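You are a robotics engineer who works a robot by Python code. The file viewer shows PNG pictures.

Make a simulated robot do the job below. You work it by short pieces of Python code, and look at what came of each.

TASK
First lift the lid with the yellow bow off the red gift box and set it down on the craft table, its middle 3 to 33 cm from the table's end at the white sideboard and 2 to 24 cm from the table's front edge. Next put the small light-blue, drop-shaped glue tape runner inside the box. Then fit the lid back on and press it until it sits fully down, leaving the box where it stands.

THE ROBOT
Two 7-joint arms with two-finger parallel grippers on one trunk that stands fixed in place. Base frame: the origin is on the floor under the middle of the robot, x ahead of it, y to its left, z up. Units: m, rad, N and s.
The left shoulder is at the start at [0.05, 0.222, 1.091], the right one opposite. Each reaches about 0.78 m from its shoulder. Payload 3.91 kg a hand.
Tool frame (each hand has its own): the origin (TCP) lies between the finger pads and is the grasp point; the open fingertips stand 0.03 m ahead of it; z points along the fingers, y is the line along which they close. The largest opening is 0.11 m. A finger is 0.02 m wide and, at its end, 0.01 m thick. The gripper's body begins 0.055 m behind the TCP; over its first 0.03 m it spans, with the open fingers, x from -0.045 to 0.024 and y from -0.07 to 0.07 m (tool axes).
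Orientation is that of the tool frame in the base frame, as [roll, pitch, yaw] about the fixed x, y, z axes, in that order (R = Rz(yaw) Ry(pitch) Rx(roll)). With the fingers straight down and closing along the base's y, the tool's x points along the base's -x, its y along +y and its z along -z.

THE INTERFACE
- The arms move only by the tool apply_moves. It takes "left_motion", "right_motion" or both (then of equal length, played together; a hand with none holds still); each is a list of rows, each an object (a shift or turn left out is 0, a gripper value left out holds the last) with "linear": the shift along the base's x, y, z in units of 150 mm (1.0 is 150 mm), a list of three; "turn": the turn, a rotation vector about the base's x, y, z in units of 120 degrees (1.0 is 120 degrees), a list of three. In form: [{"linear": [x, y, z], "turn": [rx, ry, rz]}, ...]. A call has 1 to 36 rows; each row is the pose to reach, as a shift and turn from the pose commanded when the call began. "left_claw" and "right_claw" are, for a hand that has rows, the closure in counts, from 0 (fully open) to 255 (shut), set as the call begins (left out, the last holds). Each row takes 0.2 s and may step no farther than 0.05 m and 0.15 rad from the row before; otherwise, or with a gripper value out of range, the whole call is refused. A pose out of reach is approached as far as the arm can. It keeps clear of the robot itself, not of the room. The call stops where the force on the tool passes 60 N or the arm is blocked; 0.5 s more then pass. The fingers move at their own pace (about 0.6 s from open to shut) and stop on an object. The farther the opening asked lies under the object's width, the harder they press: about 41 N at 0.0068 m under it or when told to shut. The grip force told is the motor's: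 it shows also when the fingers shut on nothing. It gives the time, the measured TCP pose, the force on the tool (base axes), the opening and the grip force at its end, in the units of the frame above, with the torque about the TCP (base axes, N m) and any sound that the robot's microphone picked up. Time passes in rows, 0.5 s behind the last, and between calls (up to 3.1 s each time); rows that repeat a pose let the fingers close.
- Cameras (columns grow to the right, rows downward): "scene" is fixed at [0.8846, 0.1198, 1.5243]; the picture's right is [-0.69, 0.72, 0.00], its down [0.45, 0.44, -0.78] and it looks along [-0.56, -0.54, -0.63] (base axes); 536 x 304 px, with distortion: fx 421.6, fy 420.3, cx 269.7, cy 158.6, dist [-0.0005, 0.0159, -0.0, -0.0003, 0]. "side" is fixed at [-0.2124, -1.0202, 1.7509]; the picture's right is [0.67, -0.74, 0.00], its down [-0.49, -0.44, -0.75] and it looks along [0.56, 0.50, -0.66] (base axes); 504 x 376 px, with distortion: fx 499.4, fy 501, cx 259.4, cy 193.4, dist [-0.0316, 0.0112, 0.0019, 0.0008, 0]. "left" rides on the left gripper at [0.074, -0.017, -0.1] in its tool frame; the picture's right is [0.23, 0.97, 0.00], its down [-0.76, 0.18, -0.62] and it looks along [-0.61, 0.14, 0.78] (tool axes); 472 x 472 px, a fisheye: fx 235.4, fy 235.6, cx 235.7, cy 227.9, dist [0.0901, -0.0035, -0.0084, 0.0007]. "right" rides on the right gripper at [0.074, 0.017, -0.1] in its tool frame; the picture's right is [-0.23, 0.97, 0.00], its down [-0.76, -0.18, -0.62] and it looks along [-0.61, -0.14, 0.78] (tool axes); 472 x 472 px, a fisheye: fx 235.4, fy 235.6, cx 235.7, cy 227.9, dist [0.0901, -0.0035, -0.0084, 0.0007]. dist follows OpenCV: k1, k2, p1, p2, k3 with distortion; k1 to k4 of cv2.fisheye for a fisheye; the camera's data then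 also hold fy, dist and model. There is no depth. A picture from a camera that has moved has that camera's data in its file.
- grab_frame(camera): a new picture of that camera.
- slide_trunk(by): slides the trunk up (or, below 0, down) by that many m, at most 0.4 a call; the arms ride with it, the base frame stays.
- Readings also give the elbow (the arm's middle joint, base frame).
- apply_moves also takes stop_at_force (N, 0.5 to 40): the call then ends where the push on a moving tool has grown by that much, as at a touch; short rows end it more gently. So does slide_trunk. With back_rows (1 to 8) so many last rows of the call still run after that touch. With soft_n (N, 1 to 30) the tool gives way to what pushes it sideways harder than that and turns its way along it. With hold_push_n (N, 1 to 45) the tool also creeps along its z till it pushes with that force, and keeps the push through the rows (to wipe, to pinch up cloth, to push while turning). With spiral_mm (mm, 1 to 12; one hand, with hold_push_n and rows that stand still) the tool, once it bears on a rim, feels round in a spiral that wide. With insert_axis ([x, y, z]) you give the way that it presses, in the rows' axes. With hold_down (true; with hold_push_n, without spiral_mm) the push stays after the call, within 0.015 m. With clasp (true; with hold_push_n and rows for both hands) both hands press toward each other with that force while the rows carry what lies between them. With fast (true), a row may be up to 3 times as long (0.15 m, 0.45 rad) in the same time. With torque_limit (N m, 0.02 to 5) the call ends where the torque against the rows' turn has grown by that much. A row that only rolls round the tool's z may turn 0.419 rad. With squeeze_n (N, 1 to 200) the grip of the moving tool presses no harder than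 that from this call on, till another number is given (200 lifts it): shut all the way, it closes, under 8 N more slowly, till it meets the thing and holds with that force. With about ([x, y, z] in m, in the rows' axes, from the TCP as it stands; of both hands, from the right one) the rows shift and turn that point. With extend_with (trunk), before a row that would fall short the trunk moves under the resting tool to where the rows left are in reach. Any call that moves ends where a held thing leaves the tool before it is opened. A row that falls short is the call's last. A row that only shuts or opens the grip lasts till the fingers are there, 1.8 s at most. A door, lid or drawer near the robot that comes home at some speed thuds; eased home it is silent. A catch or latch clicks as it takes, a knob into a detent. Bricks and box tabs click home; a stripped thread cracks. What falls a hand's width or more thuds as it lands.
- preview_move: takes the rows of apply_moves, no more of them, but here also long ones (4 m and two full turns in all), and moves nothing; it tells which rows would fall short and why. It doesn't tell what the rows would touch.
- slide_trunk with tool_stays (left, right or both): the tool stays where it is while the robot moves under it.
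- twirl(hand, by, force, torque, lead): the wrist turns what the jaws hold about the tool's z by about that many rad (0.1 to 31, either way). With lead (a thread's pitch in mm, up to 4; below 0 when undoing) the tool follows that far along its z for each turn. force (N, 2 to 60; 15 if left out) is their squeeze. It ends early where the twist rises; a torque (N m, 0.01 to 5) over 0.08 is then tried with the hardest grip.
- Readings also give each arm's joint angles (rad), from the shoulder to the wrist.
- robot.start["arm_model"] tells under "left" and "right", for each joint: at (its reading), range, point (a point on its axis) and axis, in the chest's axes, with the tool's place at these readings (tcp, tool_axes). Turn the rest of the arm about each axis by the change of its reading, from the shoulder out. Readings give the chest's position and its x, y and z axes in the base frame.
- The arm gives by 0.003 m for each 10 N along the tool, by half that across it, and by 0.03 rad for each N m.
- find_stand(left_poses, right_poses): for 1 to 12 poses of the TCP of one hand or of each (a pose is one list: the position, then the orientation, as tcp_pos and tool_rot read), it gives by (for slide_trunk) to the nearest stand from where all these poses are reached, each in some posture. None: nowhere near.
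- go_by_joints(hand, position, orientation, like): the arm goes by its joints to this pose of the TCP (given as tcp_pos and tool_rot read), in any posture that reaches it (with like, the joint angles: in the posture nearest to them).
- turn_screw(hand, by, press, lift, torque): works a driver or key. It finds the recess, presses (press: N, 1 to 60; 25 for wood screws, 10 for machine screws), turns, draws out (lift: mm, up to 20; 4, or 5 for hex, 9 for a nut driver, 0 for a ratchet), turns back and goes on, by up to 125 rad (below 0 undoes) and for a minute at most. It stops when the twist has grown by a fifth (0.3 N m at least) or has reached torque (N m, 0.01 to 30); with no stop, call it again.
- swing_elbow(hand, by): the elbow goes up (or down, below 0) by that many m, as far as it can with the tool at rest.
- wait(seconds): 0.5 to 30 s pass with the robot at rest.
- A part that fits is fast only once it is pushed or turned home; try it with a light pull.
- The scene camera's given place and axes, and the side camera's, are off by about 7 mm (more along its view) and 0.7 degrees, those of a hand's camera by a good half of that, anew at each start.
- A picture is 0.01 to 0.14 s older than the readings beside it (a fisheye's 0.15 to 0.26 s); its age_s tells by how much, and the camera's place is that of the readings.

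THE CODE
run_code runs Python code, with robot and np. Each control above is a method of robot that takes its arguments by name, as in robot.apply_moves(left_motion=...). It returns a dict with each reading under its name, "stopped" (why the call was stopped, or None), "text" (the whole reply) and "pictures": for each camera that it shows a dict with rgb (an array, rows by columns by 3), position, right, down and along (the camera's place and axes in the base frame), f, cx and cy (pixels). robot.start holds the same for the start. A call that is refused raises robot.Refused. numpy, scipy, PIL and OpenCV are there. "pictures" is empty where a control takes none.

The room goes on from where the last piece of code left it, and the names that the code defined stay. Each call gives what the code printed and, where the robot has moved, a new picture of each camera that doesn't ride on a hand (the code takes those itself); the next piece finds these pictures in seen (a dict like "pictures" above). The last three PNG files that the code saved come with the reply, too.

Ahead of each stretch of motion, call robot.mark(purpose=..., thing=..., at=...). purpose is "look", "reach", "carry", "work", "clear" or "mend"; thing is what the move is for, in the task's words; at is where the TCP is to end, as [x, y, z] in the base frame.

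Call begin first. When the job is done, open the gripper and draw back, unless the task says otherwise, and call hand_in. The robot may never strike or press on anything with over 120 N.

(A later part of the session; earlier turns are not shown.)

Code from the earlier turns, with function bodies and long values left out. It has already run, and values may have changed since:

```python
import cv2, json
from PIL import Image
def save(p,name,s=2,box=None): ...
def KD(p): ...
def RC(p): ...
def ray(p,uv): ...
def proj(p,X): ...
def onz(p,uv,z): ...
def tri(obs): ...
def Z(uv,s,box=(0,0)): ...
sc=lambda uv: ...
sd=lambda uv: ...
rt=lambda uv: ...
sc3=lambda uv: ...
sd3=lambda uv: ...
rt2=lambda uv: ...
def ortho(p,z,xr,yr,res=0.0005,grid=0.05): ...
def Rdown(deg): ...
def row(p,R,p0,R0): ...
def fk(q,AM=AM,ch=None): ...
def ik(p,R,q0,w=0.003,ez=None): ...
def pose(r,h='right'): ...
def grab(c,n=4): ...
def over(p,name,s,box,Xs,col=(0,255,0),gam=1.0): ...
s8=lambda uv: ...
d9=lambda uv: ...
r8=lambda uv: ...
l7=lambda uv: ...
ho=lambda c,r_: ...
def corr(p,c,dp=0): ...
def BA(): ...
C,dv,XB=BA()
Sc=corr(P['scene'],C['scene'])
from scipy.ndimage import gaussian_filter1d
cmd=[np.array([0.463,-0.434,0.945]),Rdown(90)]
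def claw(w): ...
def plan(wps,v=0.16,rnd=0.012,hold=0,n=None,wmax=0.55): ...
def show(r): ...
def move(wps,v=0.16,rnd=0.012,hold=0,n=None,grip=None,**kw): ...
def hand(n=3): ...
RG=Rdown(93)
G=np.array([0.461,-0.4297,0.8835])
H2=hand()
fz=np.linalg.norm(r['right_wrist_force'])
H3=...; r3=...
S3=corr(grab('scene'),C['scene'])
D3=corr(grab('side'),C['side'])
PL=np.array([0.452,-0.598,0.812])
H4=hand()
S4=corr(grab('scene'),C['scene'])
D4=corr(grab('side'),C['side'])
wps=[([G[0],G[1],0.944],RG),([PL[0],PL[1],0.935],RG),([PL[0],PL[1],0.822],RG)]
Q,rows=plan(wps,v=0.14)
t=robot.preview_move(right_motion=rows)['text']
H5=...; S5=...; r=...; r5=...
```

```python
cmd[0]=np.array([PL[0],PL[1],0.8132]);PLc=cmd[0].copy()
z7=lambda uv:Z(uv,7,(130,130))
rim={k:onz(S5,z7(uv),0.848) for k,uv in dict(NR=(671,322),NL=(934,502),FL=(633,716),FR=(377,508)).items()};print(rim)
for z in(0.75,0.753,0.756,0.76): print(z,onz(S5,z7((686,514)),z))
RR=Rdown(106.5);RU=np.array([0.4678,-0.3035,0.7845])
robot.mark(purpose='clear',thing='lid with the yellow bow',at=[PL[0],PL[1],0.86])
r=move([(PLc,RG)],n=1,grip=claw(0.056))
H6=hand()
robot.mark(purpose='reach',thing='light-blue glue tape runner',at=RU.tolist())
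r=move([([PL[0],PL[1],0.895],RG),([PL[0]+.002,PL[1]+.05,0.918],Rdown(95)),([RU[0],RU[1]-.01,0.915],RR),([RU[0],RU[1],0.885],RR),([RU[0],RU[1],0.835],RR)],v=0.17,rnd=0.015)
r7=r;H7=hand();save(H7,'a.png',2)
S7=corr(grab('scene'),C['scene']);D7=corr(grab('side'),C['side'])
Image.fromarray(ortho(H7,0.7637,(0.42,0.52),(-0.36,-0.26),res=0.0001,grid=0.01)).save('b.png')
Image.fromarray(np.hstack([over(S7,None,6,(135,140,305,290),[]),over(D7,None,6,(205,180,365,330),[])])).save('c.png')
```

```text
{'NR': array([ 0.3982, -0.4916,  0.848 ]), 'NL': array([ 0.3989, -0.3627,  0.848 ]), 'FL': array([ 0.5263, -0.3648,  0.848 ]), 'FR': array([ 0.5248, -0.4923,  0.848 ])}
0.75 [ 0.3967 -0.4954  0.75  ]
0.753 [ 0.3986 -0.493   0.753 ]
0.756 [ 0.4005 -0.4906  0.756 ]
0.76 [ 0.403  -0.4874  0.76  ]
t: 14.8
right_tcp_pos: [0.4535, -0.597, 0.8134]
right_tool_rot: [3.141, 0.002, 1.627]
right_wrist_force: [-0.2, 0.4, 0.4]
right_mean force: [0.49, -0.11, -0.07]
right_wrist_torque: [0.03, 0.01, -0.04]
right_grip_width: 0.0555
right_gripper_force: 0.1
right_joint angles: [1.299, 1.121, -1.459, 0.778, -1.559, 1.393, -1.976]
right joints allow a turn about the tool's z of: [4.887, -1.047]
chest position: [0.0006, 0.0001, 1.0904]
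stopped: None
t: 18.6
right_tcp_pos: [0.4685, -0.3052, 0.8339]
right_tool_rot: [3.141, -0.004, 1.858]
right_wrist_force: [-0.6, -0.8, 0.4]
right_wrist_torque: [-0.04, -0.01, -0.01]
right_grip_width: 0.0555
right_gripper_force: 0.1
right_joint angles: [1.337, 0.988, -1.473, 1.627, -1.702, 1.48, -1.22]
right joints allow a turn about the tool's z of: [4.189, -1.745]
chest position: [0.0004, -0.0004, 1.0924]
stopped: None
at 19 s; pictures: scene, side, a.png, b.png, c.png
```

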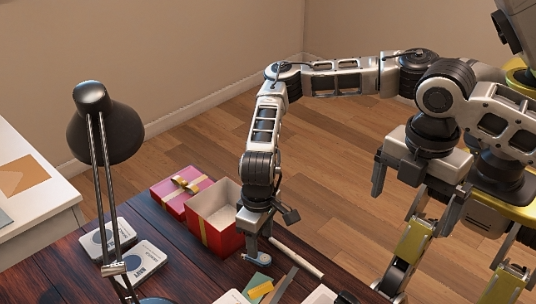

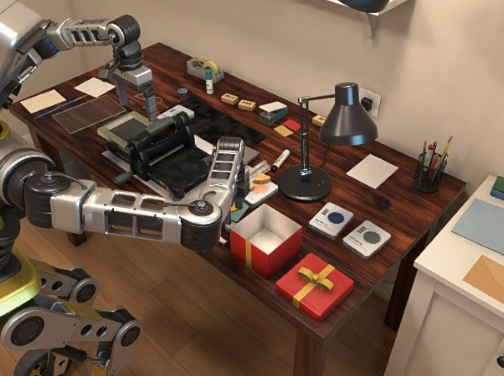

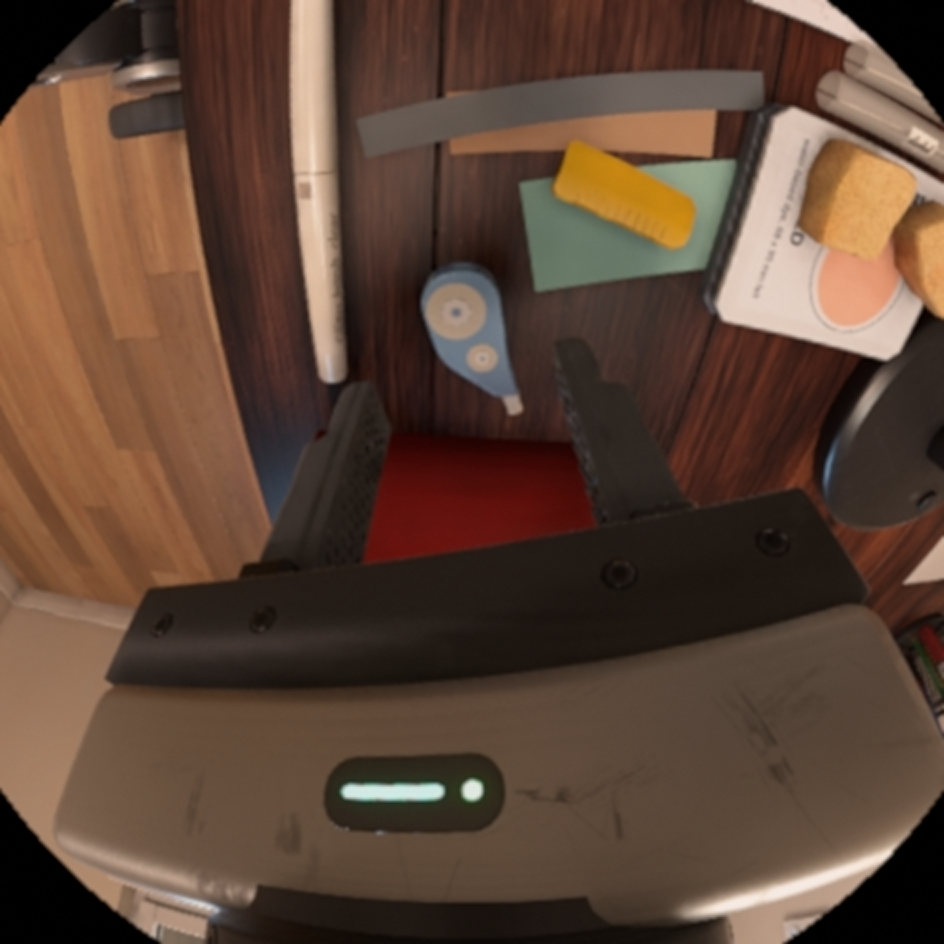

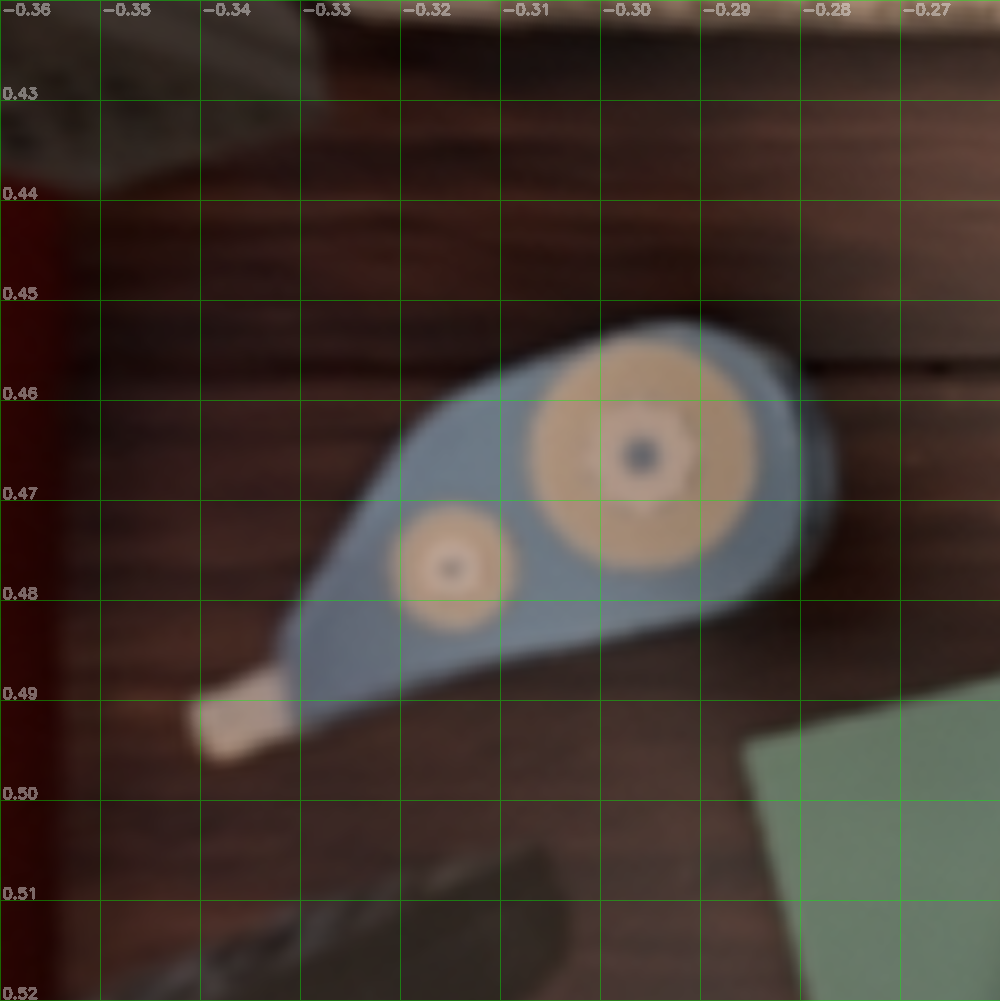

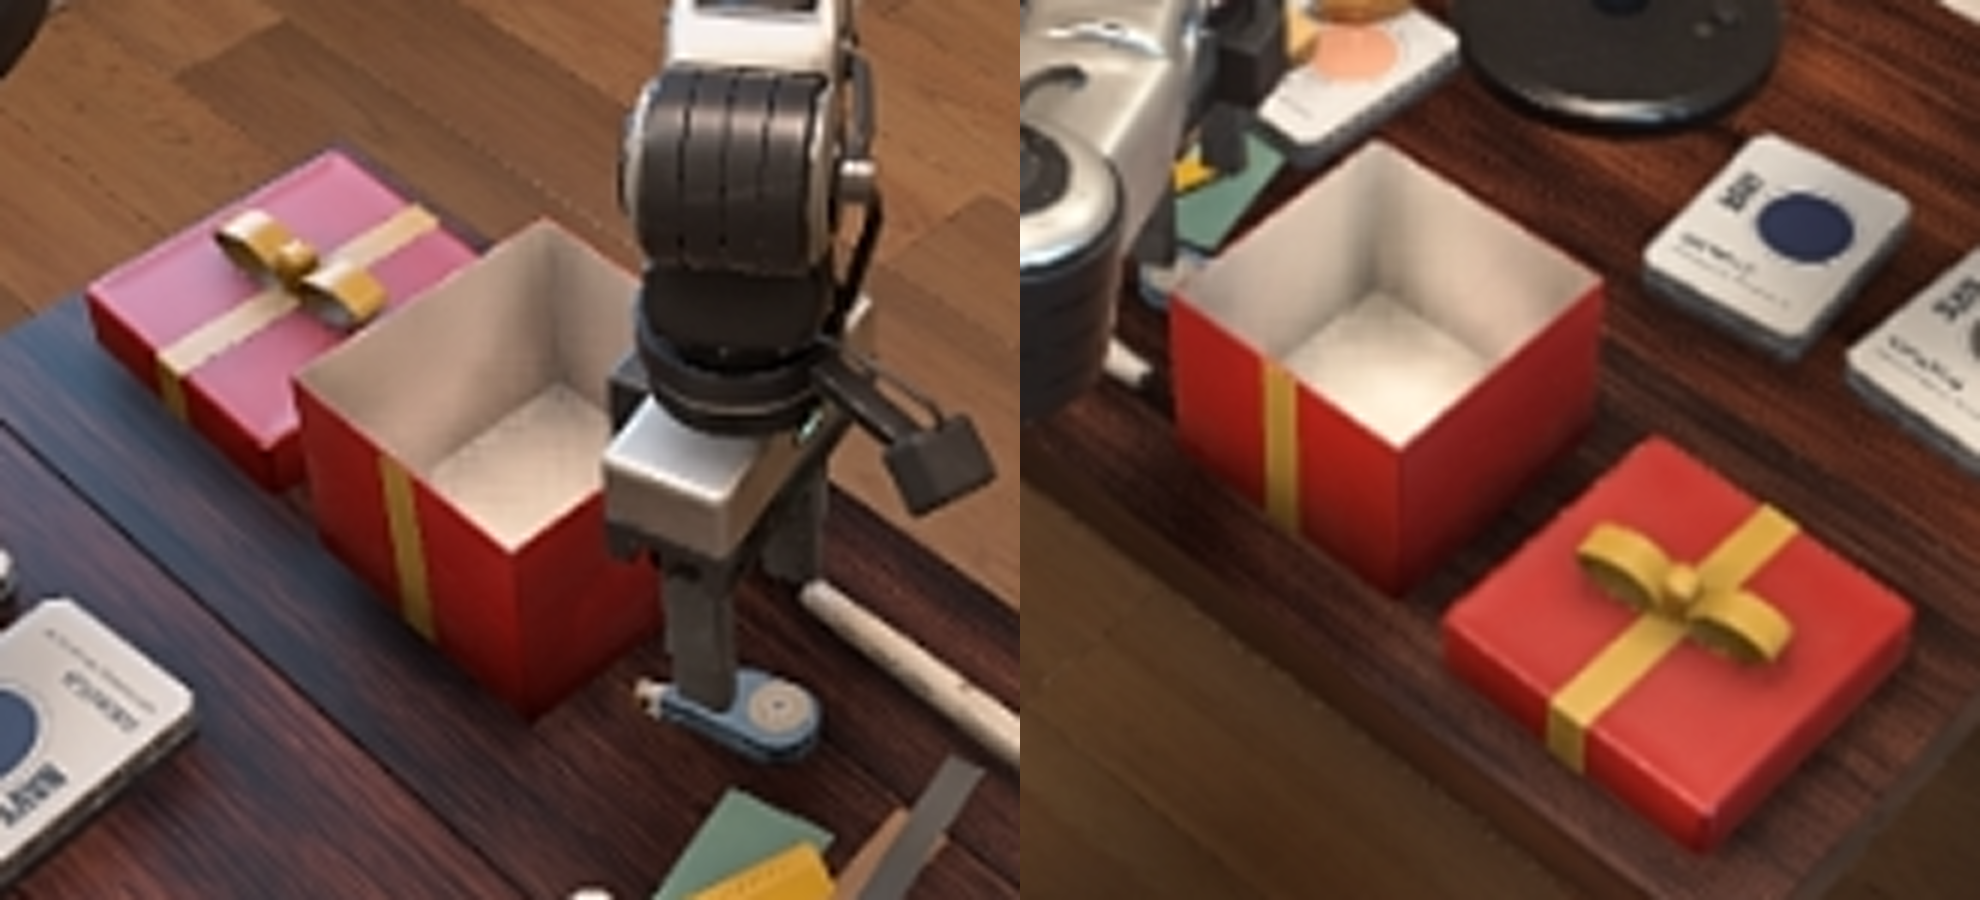

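```python
p7,R7=pose(r7)
def toolcam(p,pp,RR_):
    q=dict(p);q['position']=RR_.inv().apply(p['position']-pp)
    for k in('right','down','along'): q[k]=RR_.inv().apply(p[k])
    return q
T7=toolcam(H7,p7,R7);print(T7['position'],toolcam(H3,*pose(r3))['position'],toolcam(H5,*pose(r5))['position'])
for uv in[(150,589),(803,489),(107,683),(868,598),(55,830)]:
    o,d=ray(T7,Z(uv,2));print(uv,o+d*(-.055-o[2])/d[2],o+d*(.024-o[0])/d[0],o+d*(.021-o[0])/d[0])
d6=lambda uv:Z((uv[0]-1020,uv[1]),6,(205,180))
RIM={}
for k,a,b in[('NR',(671,322),(1399,452)),('NL',(934,502),(1168,292)),('FL',(633,716),(1378,138)),('FR',(377,508),(1606,281))]:
    RIM[k],e=tri([(S5,z7(a)),(D7,d6(b))]);print(k,RIM[k],e)
for z in(0.75,0.753,0.756,0.76): print(z,onz(D7,d6((1378,287)),z))
def boxpts(x0,x1,y0,y1,z0,z1): return np.array([[x,y,z] for x in(x0,x1) for y in(y0,y1) for z in(z0,z1)])
def wire(p,s,box,boxes,pp,RR_,gam=.7):
    a=over(p,None,s,box,[],gam=gam)
    for B in boxes:
        uv=((proj(p,RR_.apply(B)+pp)-box[:2]+.5)*s-.5).round().astype(int)
        for i in range(8):
            for m in(1,2,4):
                if not i&m: cv2.line(a,tuple(map(int,uv[i])),tuple(map(int,uv[i|m])),(0,255,0),1)
    return a
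BX=[boxpts(-.024,.024,-.054,.054,-.1,-.055),boxpts(-.045,-.024,-.016,.016,-.1,-.068)]
Image.fromarray(np.hstack([wire(S3,12,(185,140,260,215),BX,*pose(r3)),wire(D3,12,(230,165,305,240),BX,*pose(r3))])).save('a.png')
Image.fromarray(wire(Sc,8,(360,110,490,245),BX,*pose(robot.start,'left'))).save('b.png')
```

```text
[ 0.0725  0.0193 -0.0995] [ 0.0718  0.0192 -0.0981] [ 0.0712  0.0179 -0.0985]
(150, 589) [ 0.0207 -0.0544 -0.055 ] [ 0.024  -0.0496 -0.0579] [ 0.021  -0.0539 -0.0553]
(803, 489) [ 0.0204  0.0582 -0.055 ] [ 0.024   0.0555 -0.0581] [ 0.021   0.0577 -0.0555]
(107, 683) [-0.0208 -0.1125 -0.055 ] [ 0.024  -0.0492 -0.0764] [ 0.021  -0.0535 -0.075 ]
(868, 598) [-0.0214  0.0878 -0.055 ] [ 0.024   0.0547 -0.0765] [ 0.021   0.0568 -0.0751]
(55, 830) [ 7.6019 10.5159 -0.055 ] [ 0.024  -0.0483 -0.0998] [ 0.021  -0.0525 -0.0998]
NR [ 0.3968 -0.4932  0.8462] [0.0001, 0.0001]
NL [ 0.3977 -0.3637  0.8465] [0.0002, 0.0002]
FL [ 0.5262 -0.3655  0.8473] [0.0003, 0.0003]
FR [ 0.5247 -0.4943  0.8467] [0.0009, 0.0009]
0.75 [ 0.5301 -0.3634  0.75  ]
0.753 [ 0.5279 -0.3653  0.753 ]
0.756 [ 0.5257 -0.3673  0.756 ]
0.76 [ 0.5227 -0.3699  0.76  ]
at 19 s; pictures: a.png, b.png
```

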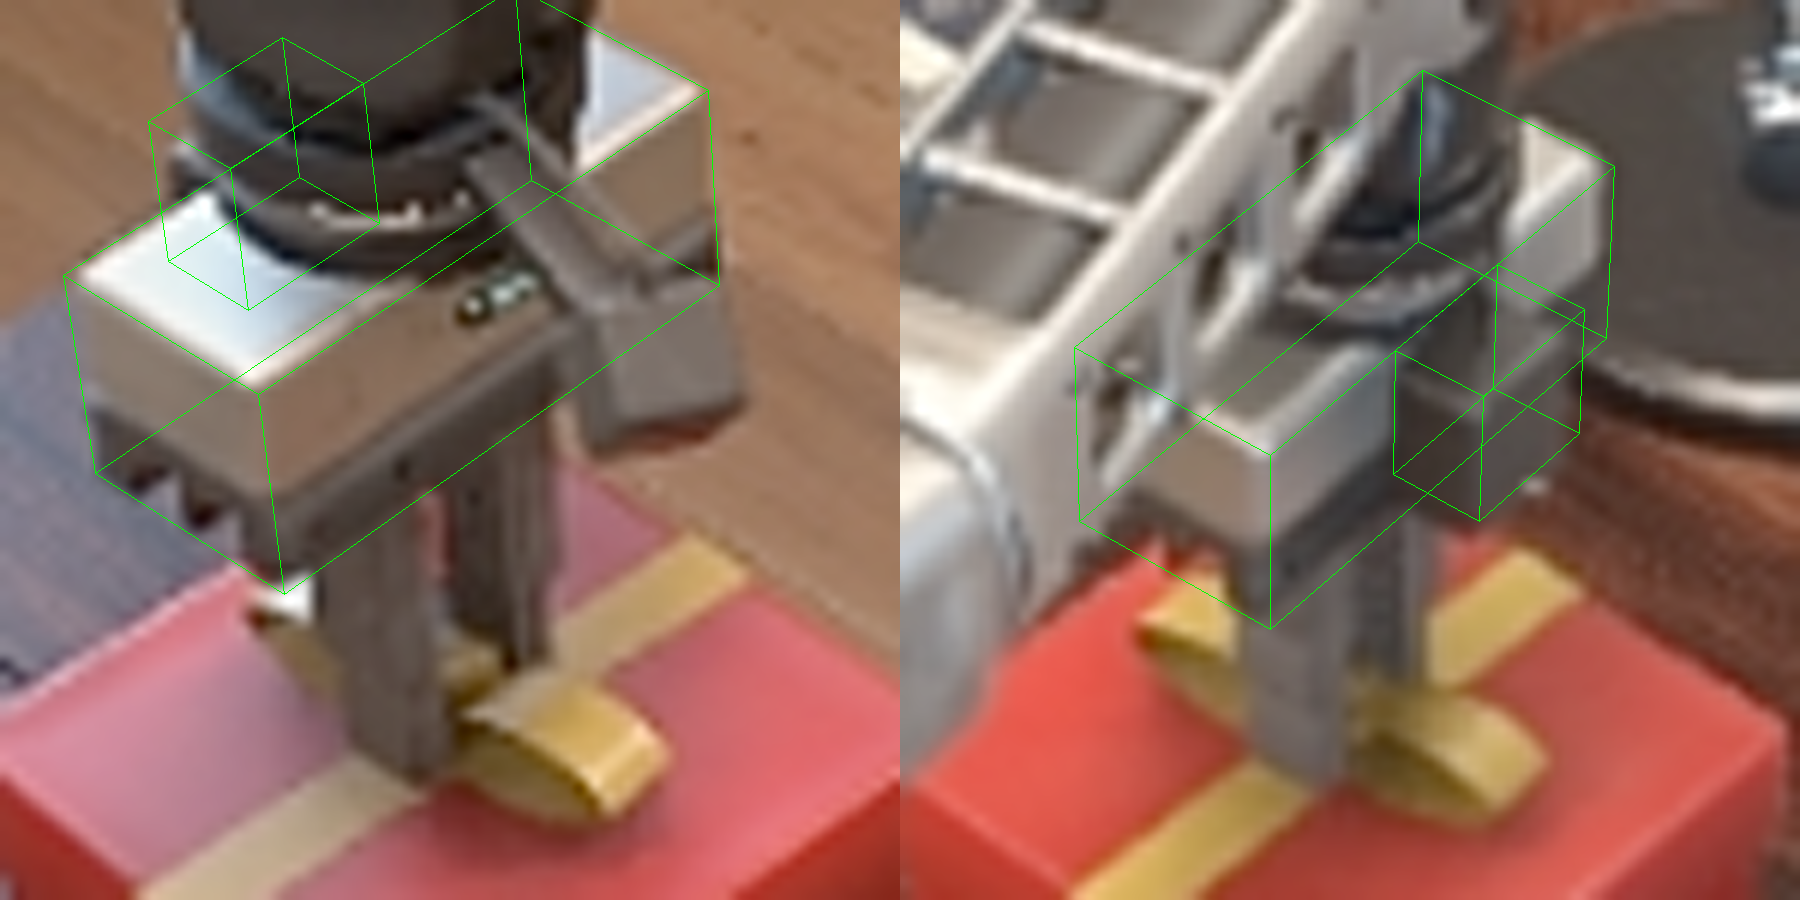

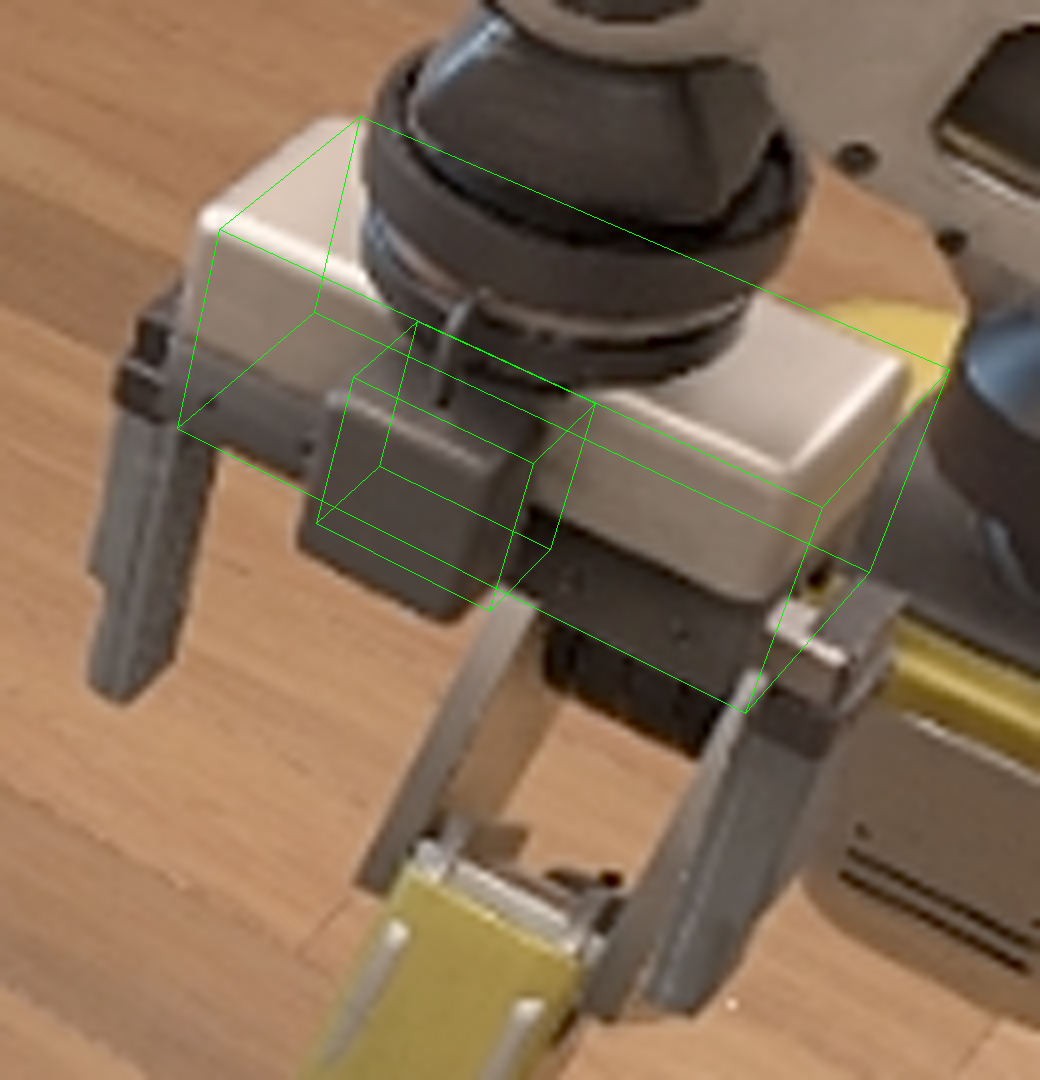

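```python
RU=np.array([0.4680,-0.3028,0.7845])
r=move([(RU,RR)],v=0.08)
if np.linalg.norm(r['right_wrist_force'])<3 and not r['stopped']:
    r=move([(RU,RR)],n=1,hold=2,grip=255,squeeze_n=18)
r8=r;H8=hand();save(H8,'a.png',2)
over(grab('scene'),'b.png',6,(135,140,305,290),[])
```

```text
t: 20.4
right_tcp_pos: [0.4677, -0.3032, 0.7826]
right_tool_rot: [3.141, -0.004, 1.858]
right_wrist_force: [0.0, -0.9, 0.1]
right_wrist_torque: [0.0, 0.0, 0.03]
right_grip_width: 0.0555
right_gripper_force: 0.0
right_joint angles: [1.248, 0.956, -1.503, 1.574, -1.758, 1.374, -1.229]
right joints allow a turn about the tool's z of: [4.189, -1.745]
chest position: [0.0004, -0.0004, 1.0924]
stopped: None
t: 22.6
right_tcp_pos: [0.4679, -0.3034, 0.7826]
right_tool_rot: [3.141, -0.004, 1.858]
right_wrist_force: [0.1, -0.3, -0.5]
right_mean force: [0.01, 0.17, -0.2]
right_wrist_torque: [0.01, -0.02, 0.0]
right_grip_width: 0.0295
right_gripper_force: 15.4
right_joint angles: [1.248, 0.955, -1.503, 1.574, -1.758, 1.374, -1.229]
right joints allow a turn about the tool's z of: [4.189, -1.745]
chest position: [0.0004, -0.0004, 1.0924]
stopped: None
at 23 s; pictures: scene, side, a.png, b.png
```

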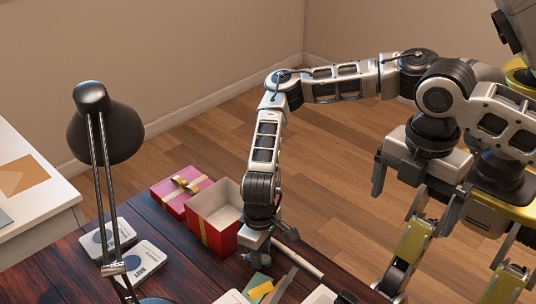

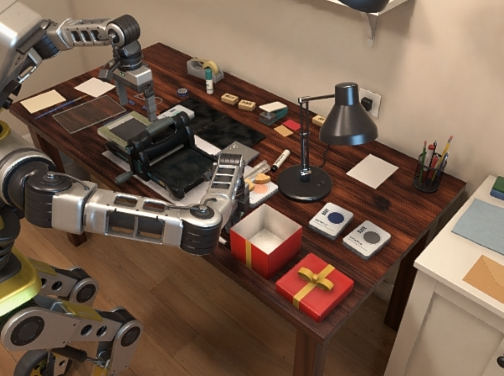

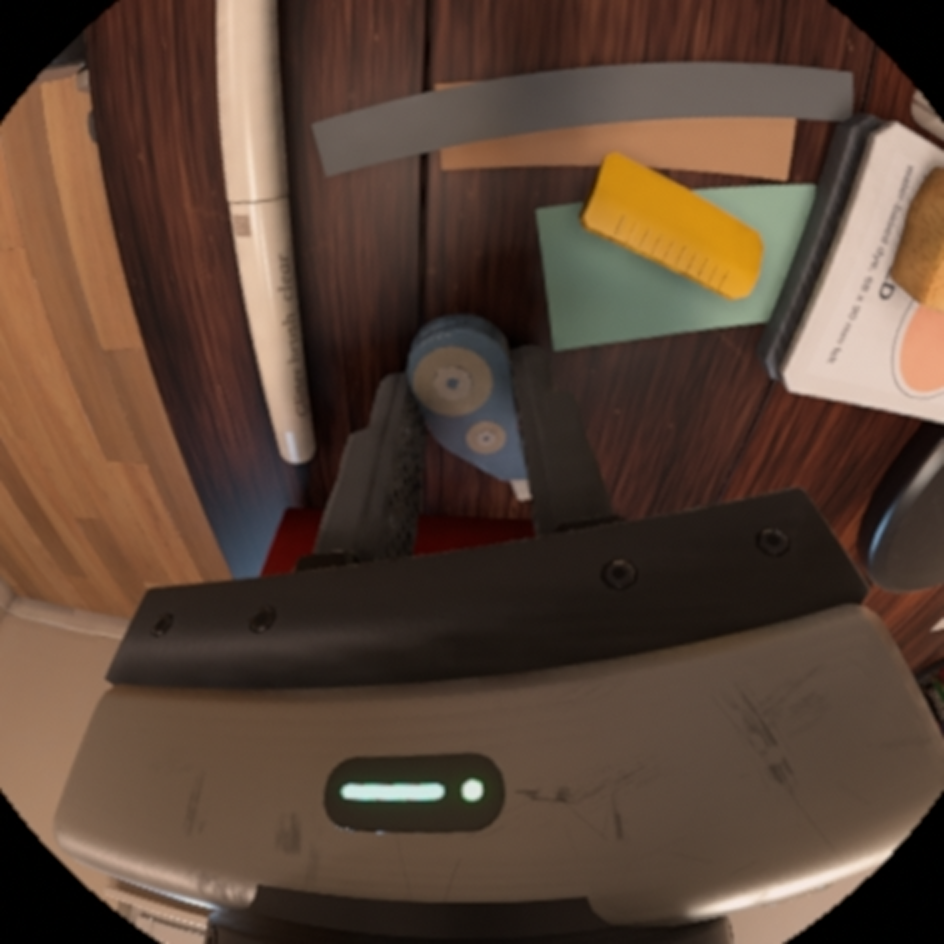

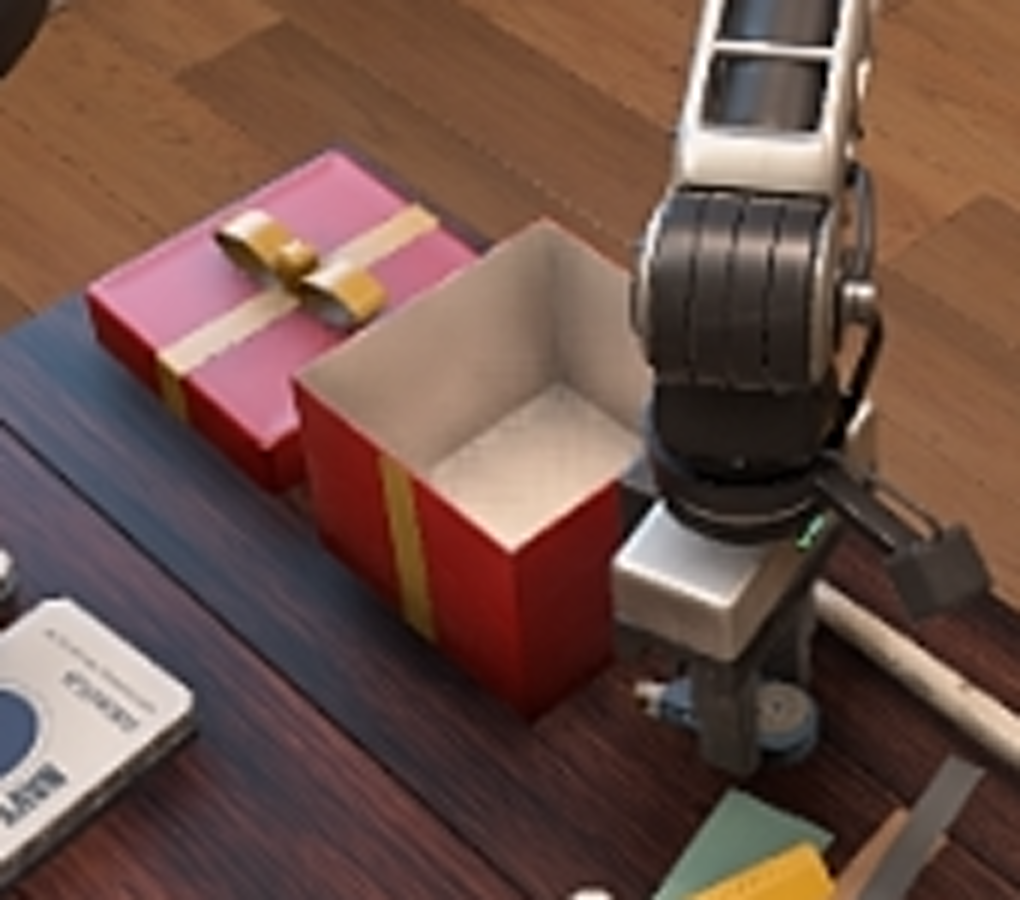

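```python
RB=Rdown(89.5);B=np.array([0.4612,-0.4215,0.787])
robot.mark(purpose='carry',thing='light-blue glue tape runner',at=B.tolist())
wps=[([RU[0],RU[1],0.918],Rdown(104)),([B[0],B[1],0.918],RB),([B[0],B[1],0.801],RB)]
t=robot.preview_move(right_motion=plan(wps+[([B[0],B[1],0.78],RB)],v=0.14)[1])['text'];print(t)
if 'every row' in t:
    r=move(wps,v=0.14)
    r9=r;H9=hand();save(H9,'a.png',2)
    if not r['stopped'] and np.linalg.norm(r['right_wrist_force'])<2.5 and r['right_grip_width']>0.025:
        r=move([([B[0],B[1],0.781],RB)],n=10,stop_at_force=2.5)
    r10=r;H10=hand();save(H10,'b.png',2)
    Image.fromarray(np.hstack([over(grab('scene'),None,6,(135,140,305,290),[]),over(grab('side'),None,6,(205,180,365,330),[])])).save('c.png')
```

```text
every row is in reach
t: 26.4
right_tcp_pos: [0.4609, -0.4213, 0.801]
right_tool_rot: [-3.14, 0.007, 1.559]
right_wrist_force: [0.2, -0.6, -0.7]
right_wrist_torque: [0.02, 0.01, -0.01]
right_grip_width: 0.0295
right_gripper_force: 16.2
right_joint angles: [1.278, 1.141, -1.499, 1.436, -1.672, 1.365, -1.258]
right joints allow a turn about the tool's z of: [4.189, -1.745]
chest position: [0.0004, -0.0004, 1.0925]
stopped: None
t: 28.5
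right_tcp_pos: [0.461, -0.4214, 0.7875]
right_tool_rot: [3.141, 0.007, 1.559]
right_wrist_force: [0.1, 0.6, 0.8]
right_wrist_torque: [0.03, -0.03, -0.02]
right_grip_width: 0.0295
right_gripper_force: 16.2
right_joint angles: [1.253, 1.129, -1.504, 1.417, -1.677, 1.335, -1.264]
right joints allow a turn about the tool's z of: [4.189, -1.745]
chest position: [0.0004, -0.0004, 1.0925]
stopped in row 8 (right hand): the force on the tool changed by as much as was asked; the commanded pose now lies on the row's line, as far along as the tool got
stopped: stopped in row 8 (right hand): the force on the tool changed by as much as was asked; the commanded pose now lies on the row's line, as far along as the tool got
at 28 s; pictures: scene, side, a.png, b.png, c.png
```

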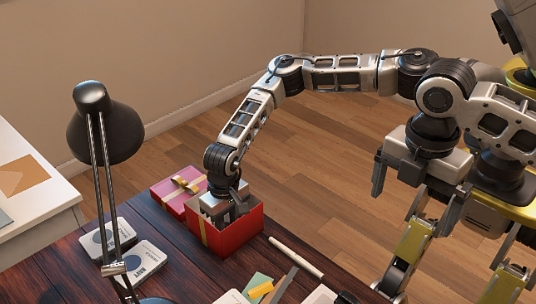

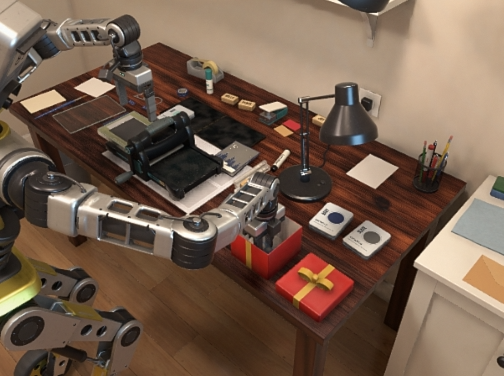

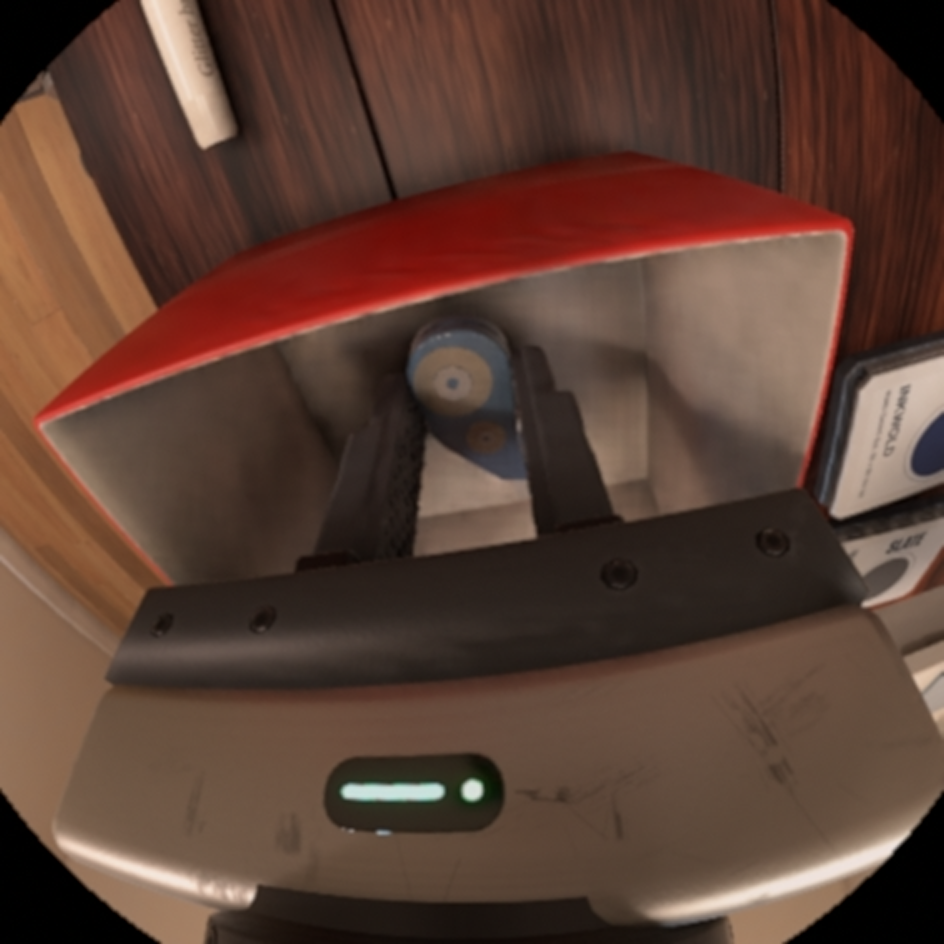

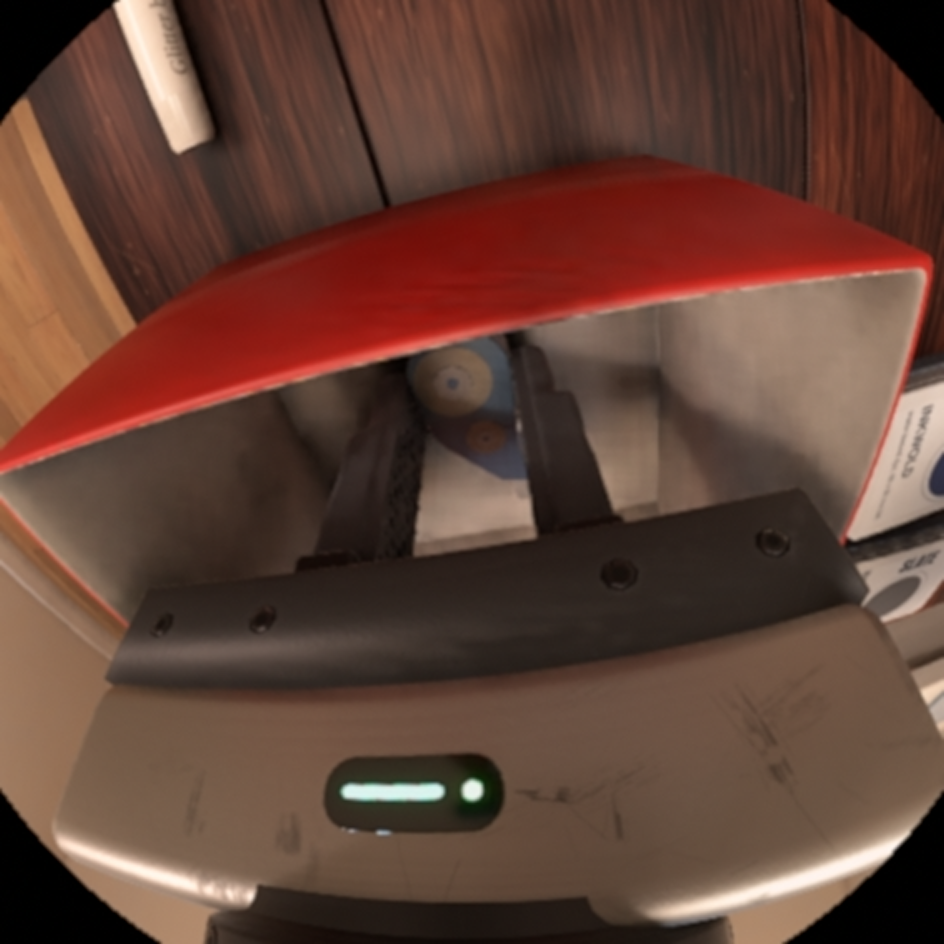

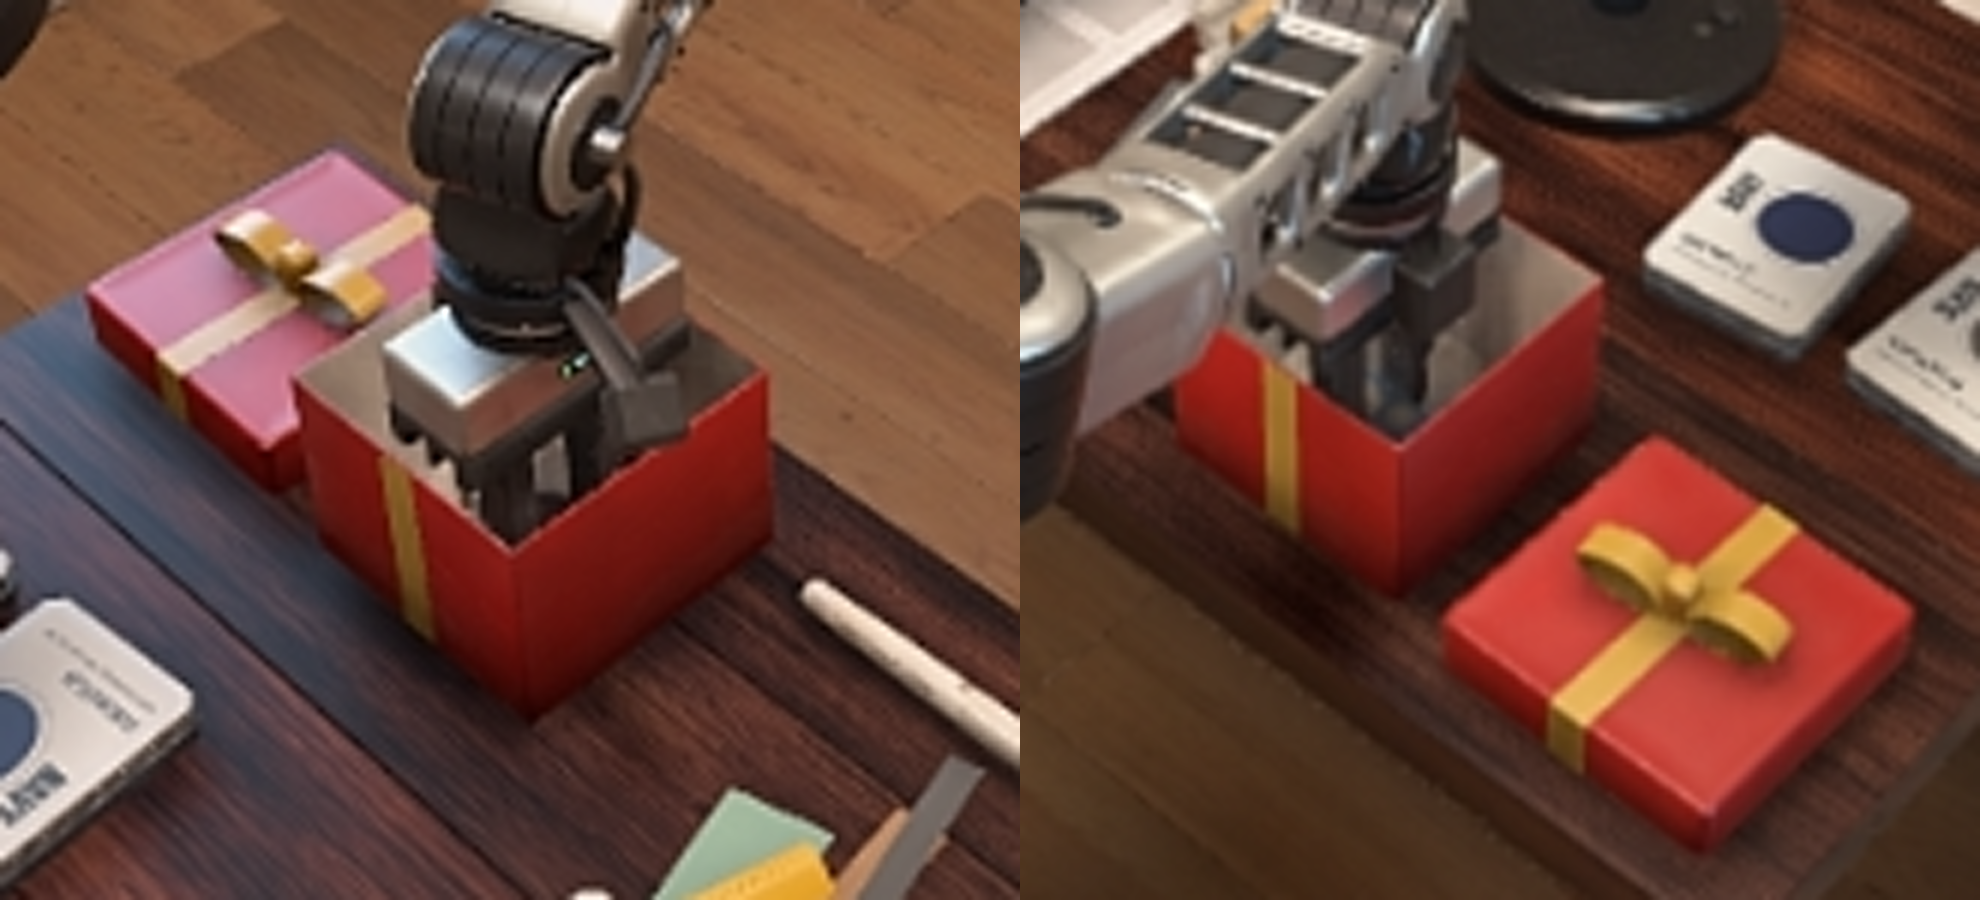

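```python
cmd[0]=np.array([B[0],B[1],0.7875])
s6=lambda uv:Z(uv,6,(135,140))
L={}
for k,a,b in[('NR',(413,201),(1584,730)),('NL',(440,221),(1548,706)),('FR',(156,355),(1801,526)),('FL',(180,378),(1766,503))]:
    L[k],e=tri([(S7,s6(a)),(D7,d6(b))]);print(k,L[k],e)
c=np.mean(list(L.values()),0);d=L['FR']+L['FL']-L['NR']-L['NL'];print('lid on table',c,np.degrees(np.arctan2(d[1],d[0])),'from end',c[1]-XB['tc'][1],'from front',c[0]-XB['tc'][0])
robot.mark(purpose='clear',thing='light-blue glue tape runner',at=[B[0],B[1],0.9])
r=move([(cmd[0].copy(),RB)],n=1,grip=claw(0.046))
RG2=Rdown(89);G2=np.array([0.4528,-0.5972,0.8135])
robot.mark(purpose='reach',thing='lid with the yellow bow',at=G2.tolist())
r=move([([B[0],B[1],0.912],RB),([G2[0],G2[1],0.912],RG2),(G2,RG2)],v=0.14,rnd=0.014)
r11=r;H11=hand();save(H11,'a.png',2)
S11=corr(grab('scene'),C['scene']);D11=corr(grab('side'),C['side'])
Image.fromarray(ortho(H11,0.780,(0.36,0.55),(-0.69,-0.50),res=0.0002,grid=0.02)).save('b.png')
Image.fromarray(np.hstack([over(S11,None,6,(135,140,305,290),[]),over(D11,None,6,(205,180,365,330),[])])).save('c.png')
```

```text
NR [ 0.3833 -0.6035  0.7801] [0.0009, 0.0009]
NL [ 0.3831 -0.5853  0.779 ] [0.0006, 0.0006]
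FR [ 0.5219 -0.6052  0.7809] [0.0004, 0.0004]
FL [ 0.5227 -0.587   0.7804] [0.0003, 0.0003]
lid on table [ 0.4528 -0.5952  0.7801] -0.7094718453778445 from end 0.10098449255936282 from front 0.09319558827943536
t: 29.0
right_tcp_pos: [0.4609, -0.4215, 0.7875]
right_tool_rot: [-3.14, 0.007, 1.559]
right_wrist_force: [-0.6, -0.7, -0.6]
right_mean force: [-0.03, 0.16, 0.06]
right_wrist_torque: [0.03, -0.01, 0.0]
right_grip_width: 0.0465
right_gripper_force: 0.1
right_joint angles: [1.253, 1.129, -1.504, 1.417, -1.677, 1.335, -1.264]
right joints allow a turn about the tool's z of: [4.189, -1.745]
chest position: [0.0004, -0.0004, 1.0925]
stopped: None
t: 33.0
right_tcp_pos: [0.4531, -0.5969, 0.8137]
right_tool_rot: [-3.141, 0.001, 1.553]
right_wrist_force: [0.5, 0.1, 0.7]
right_wrist_torque: [0.0, -0.01, 0.02]
right_grip_width: 0.0465
right_gripper_force: 0.1
right_joint angles: [1.257, 1.112, -1.374, 0.775, -1.609, 1.415, -1.901]
right joints allow a turn about the tool's z of: [4.887, -1.047]
chest position: [0.0004, -0.0004, 1.0925]
stopped: None
at 33 s; pictures: scene, side, a.png, b.png, c.png
```

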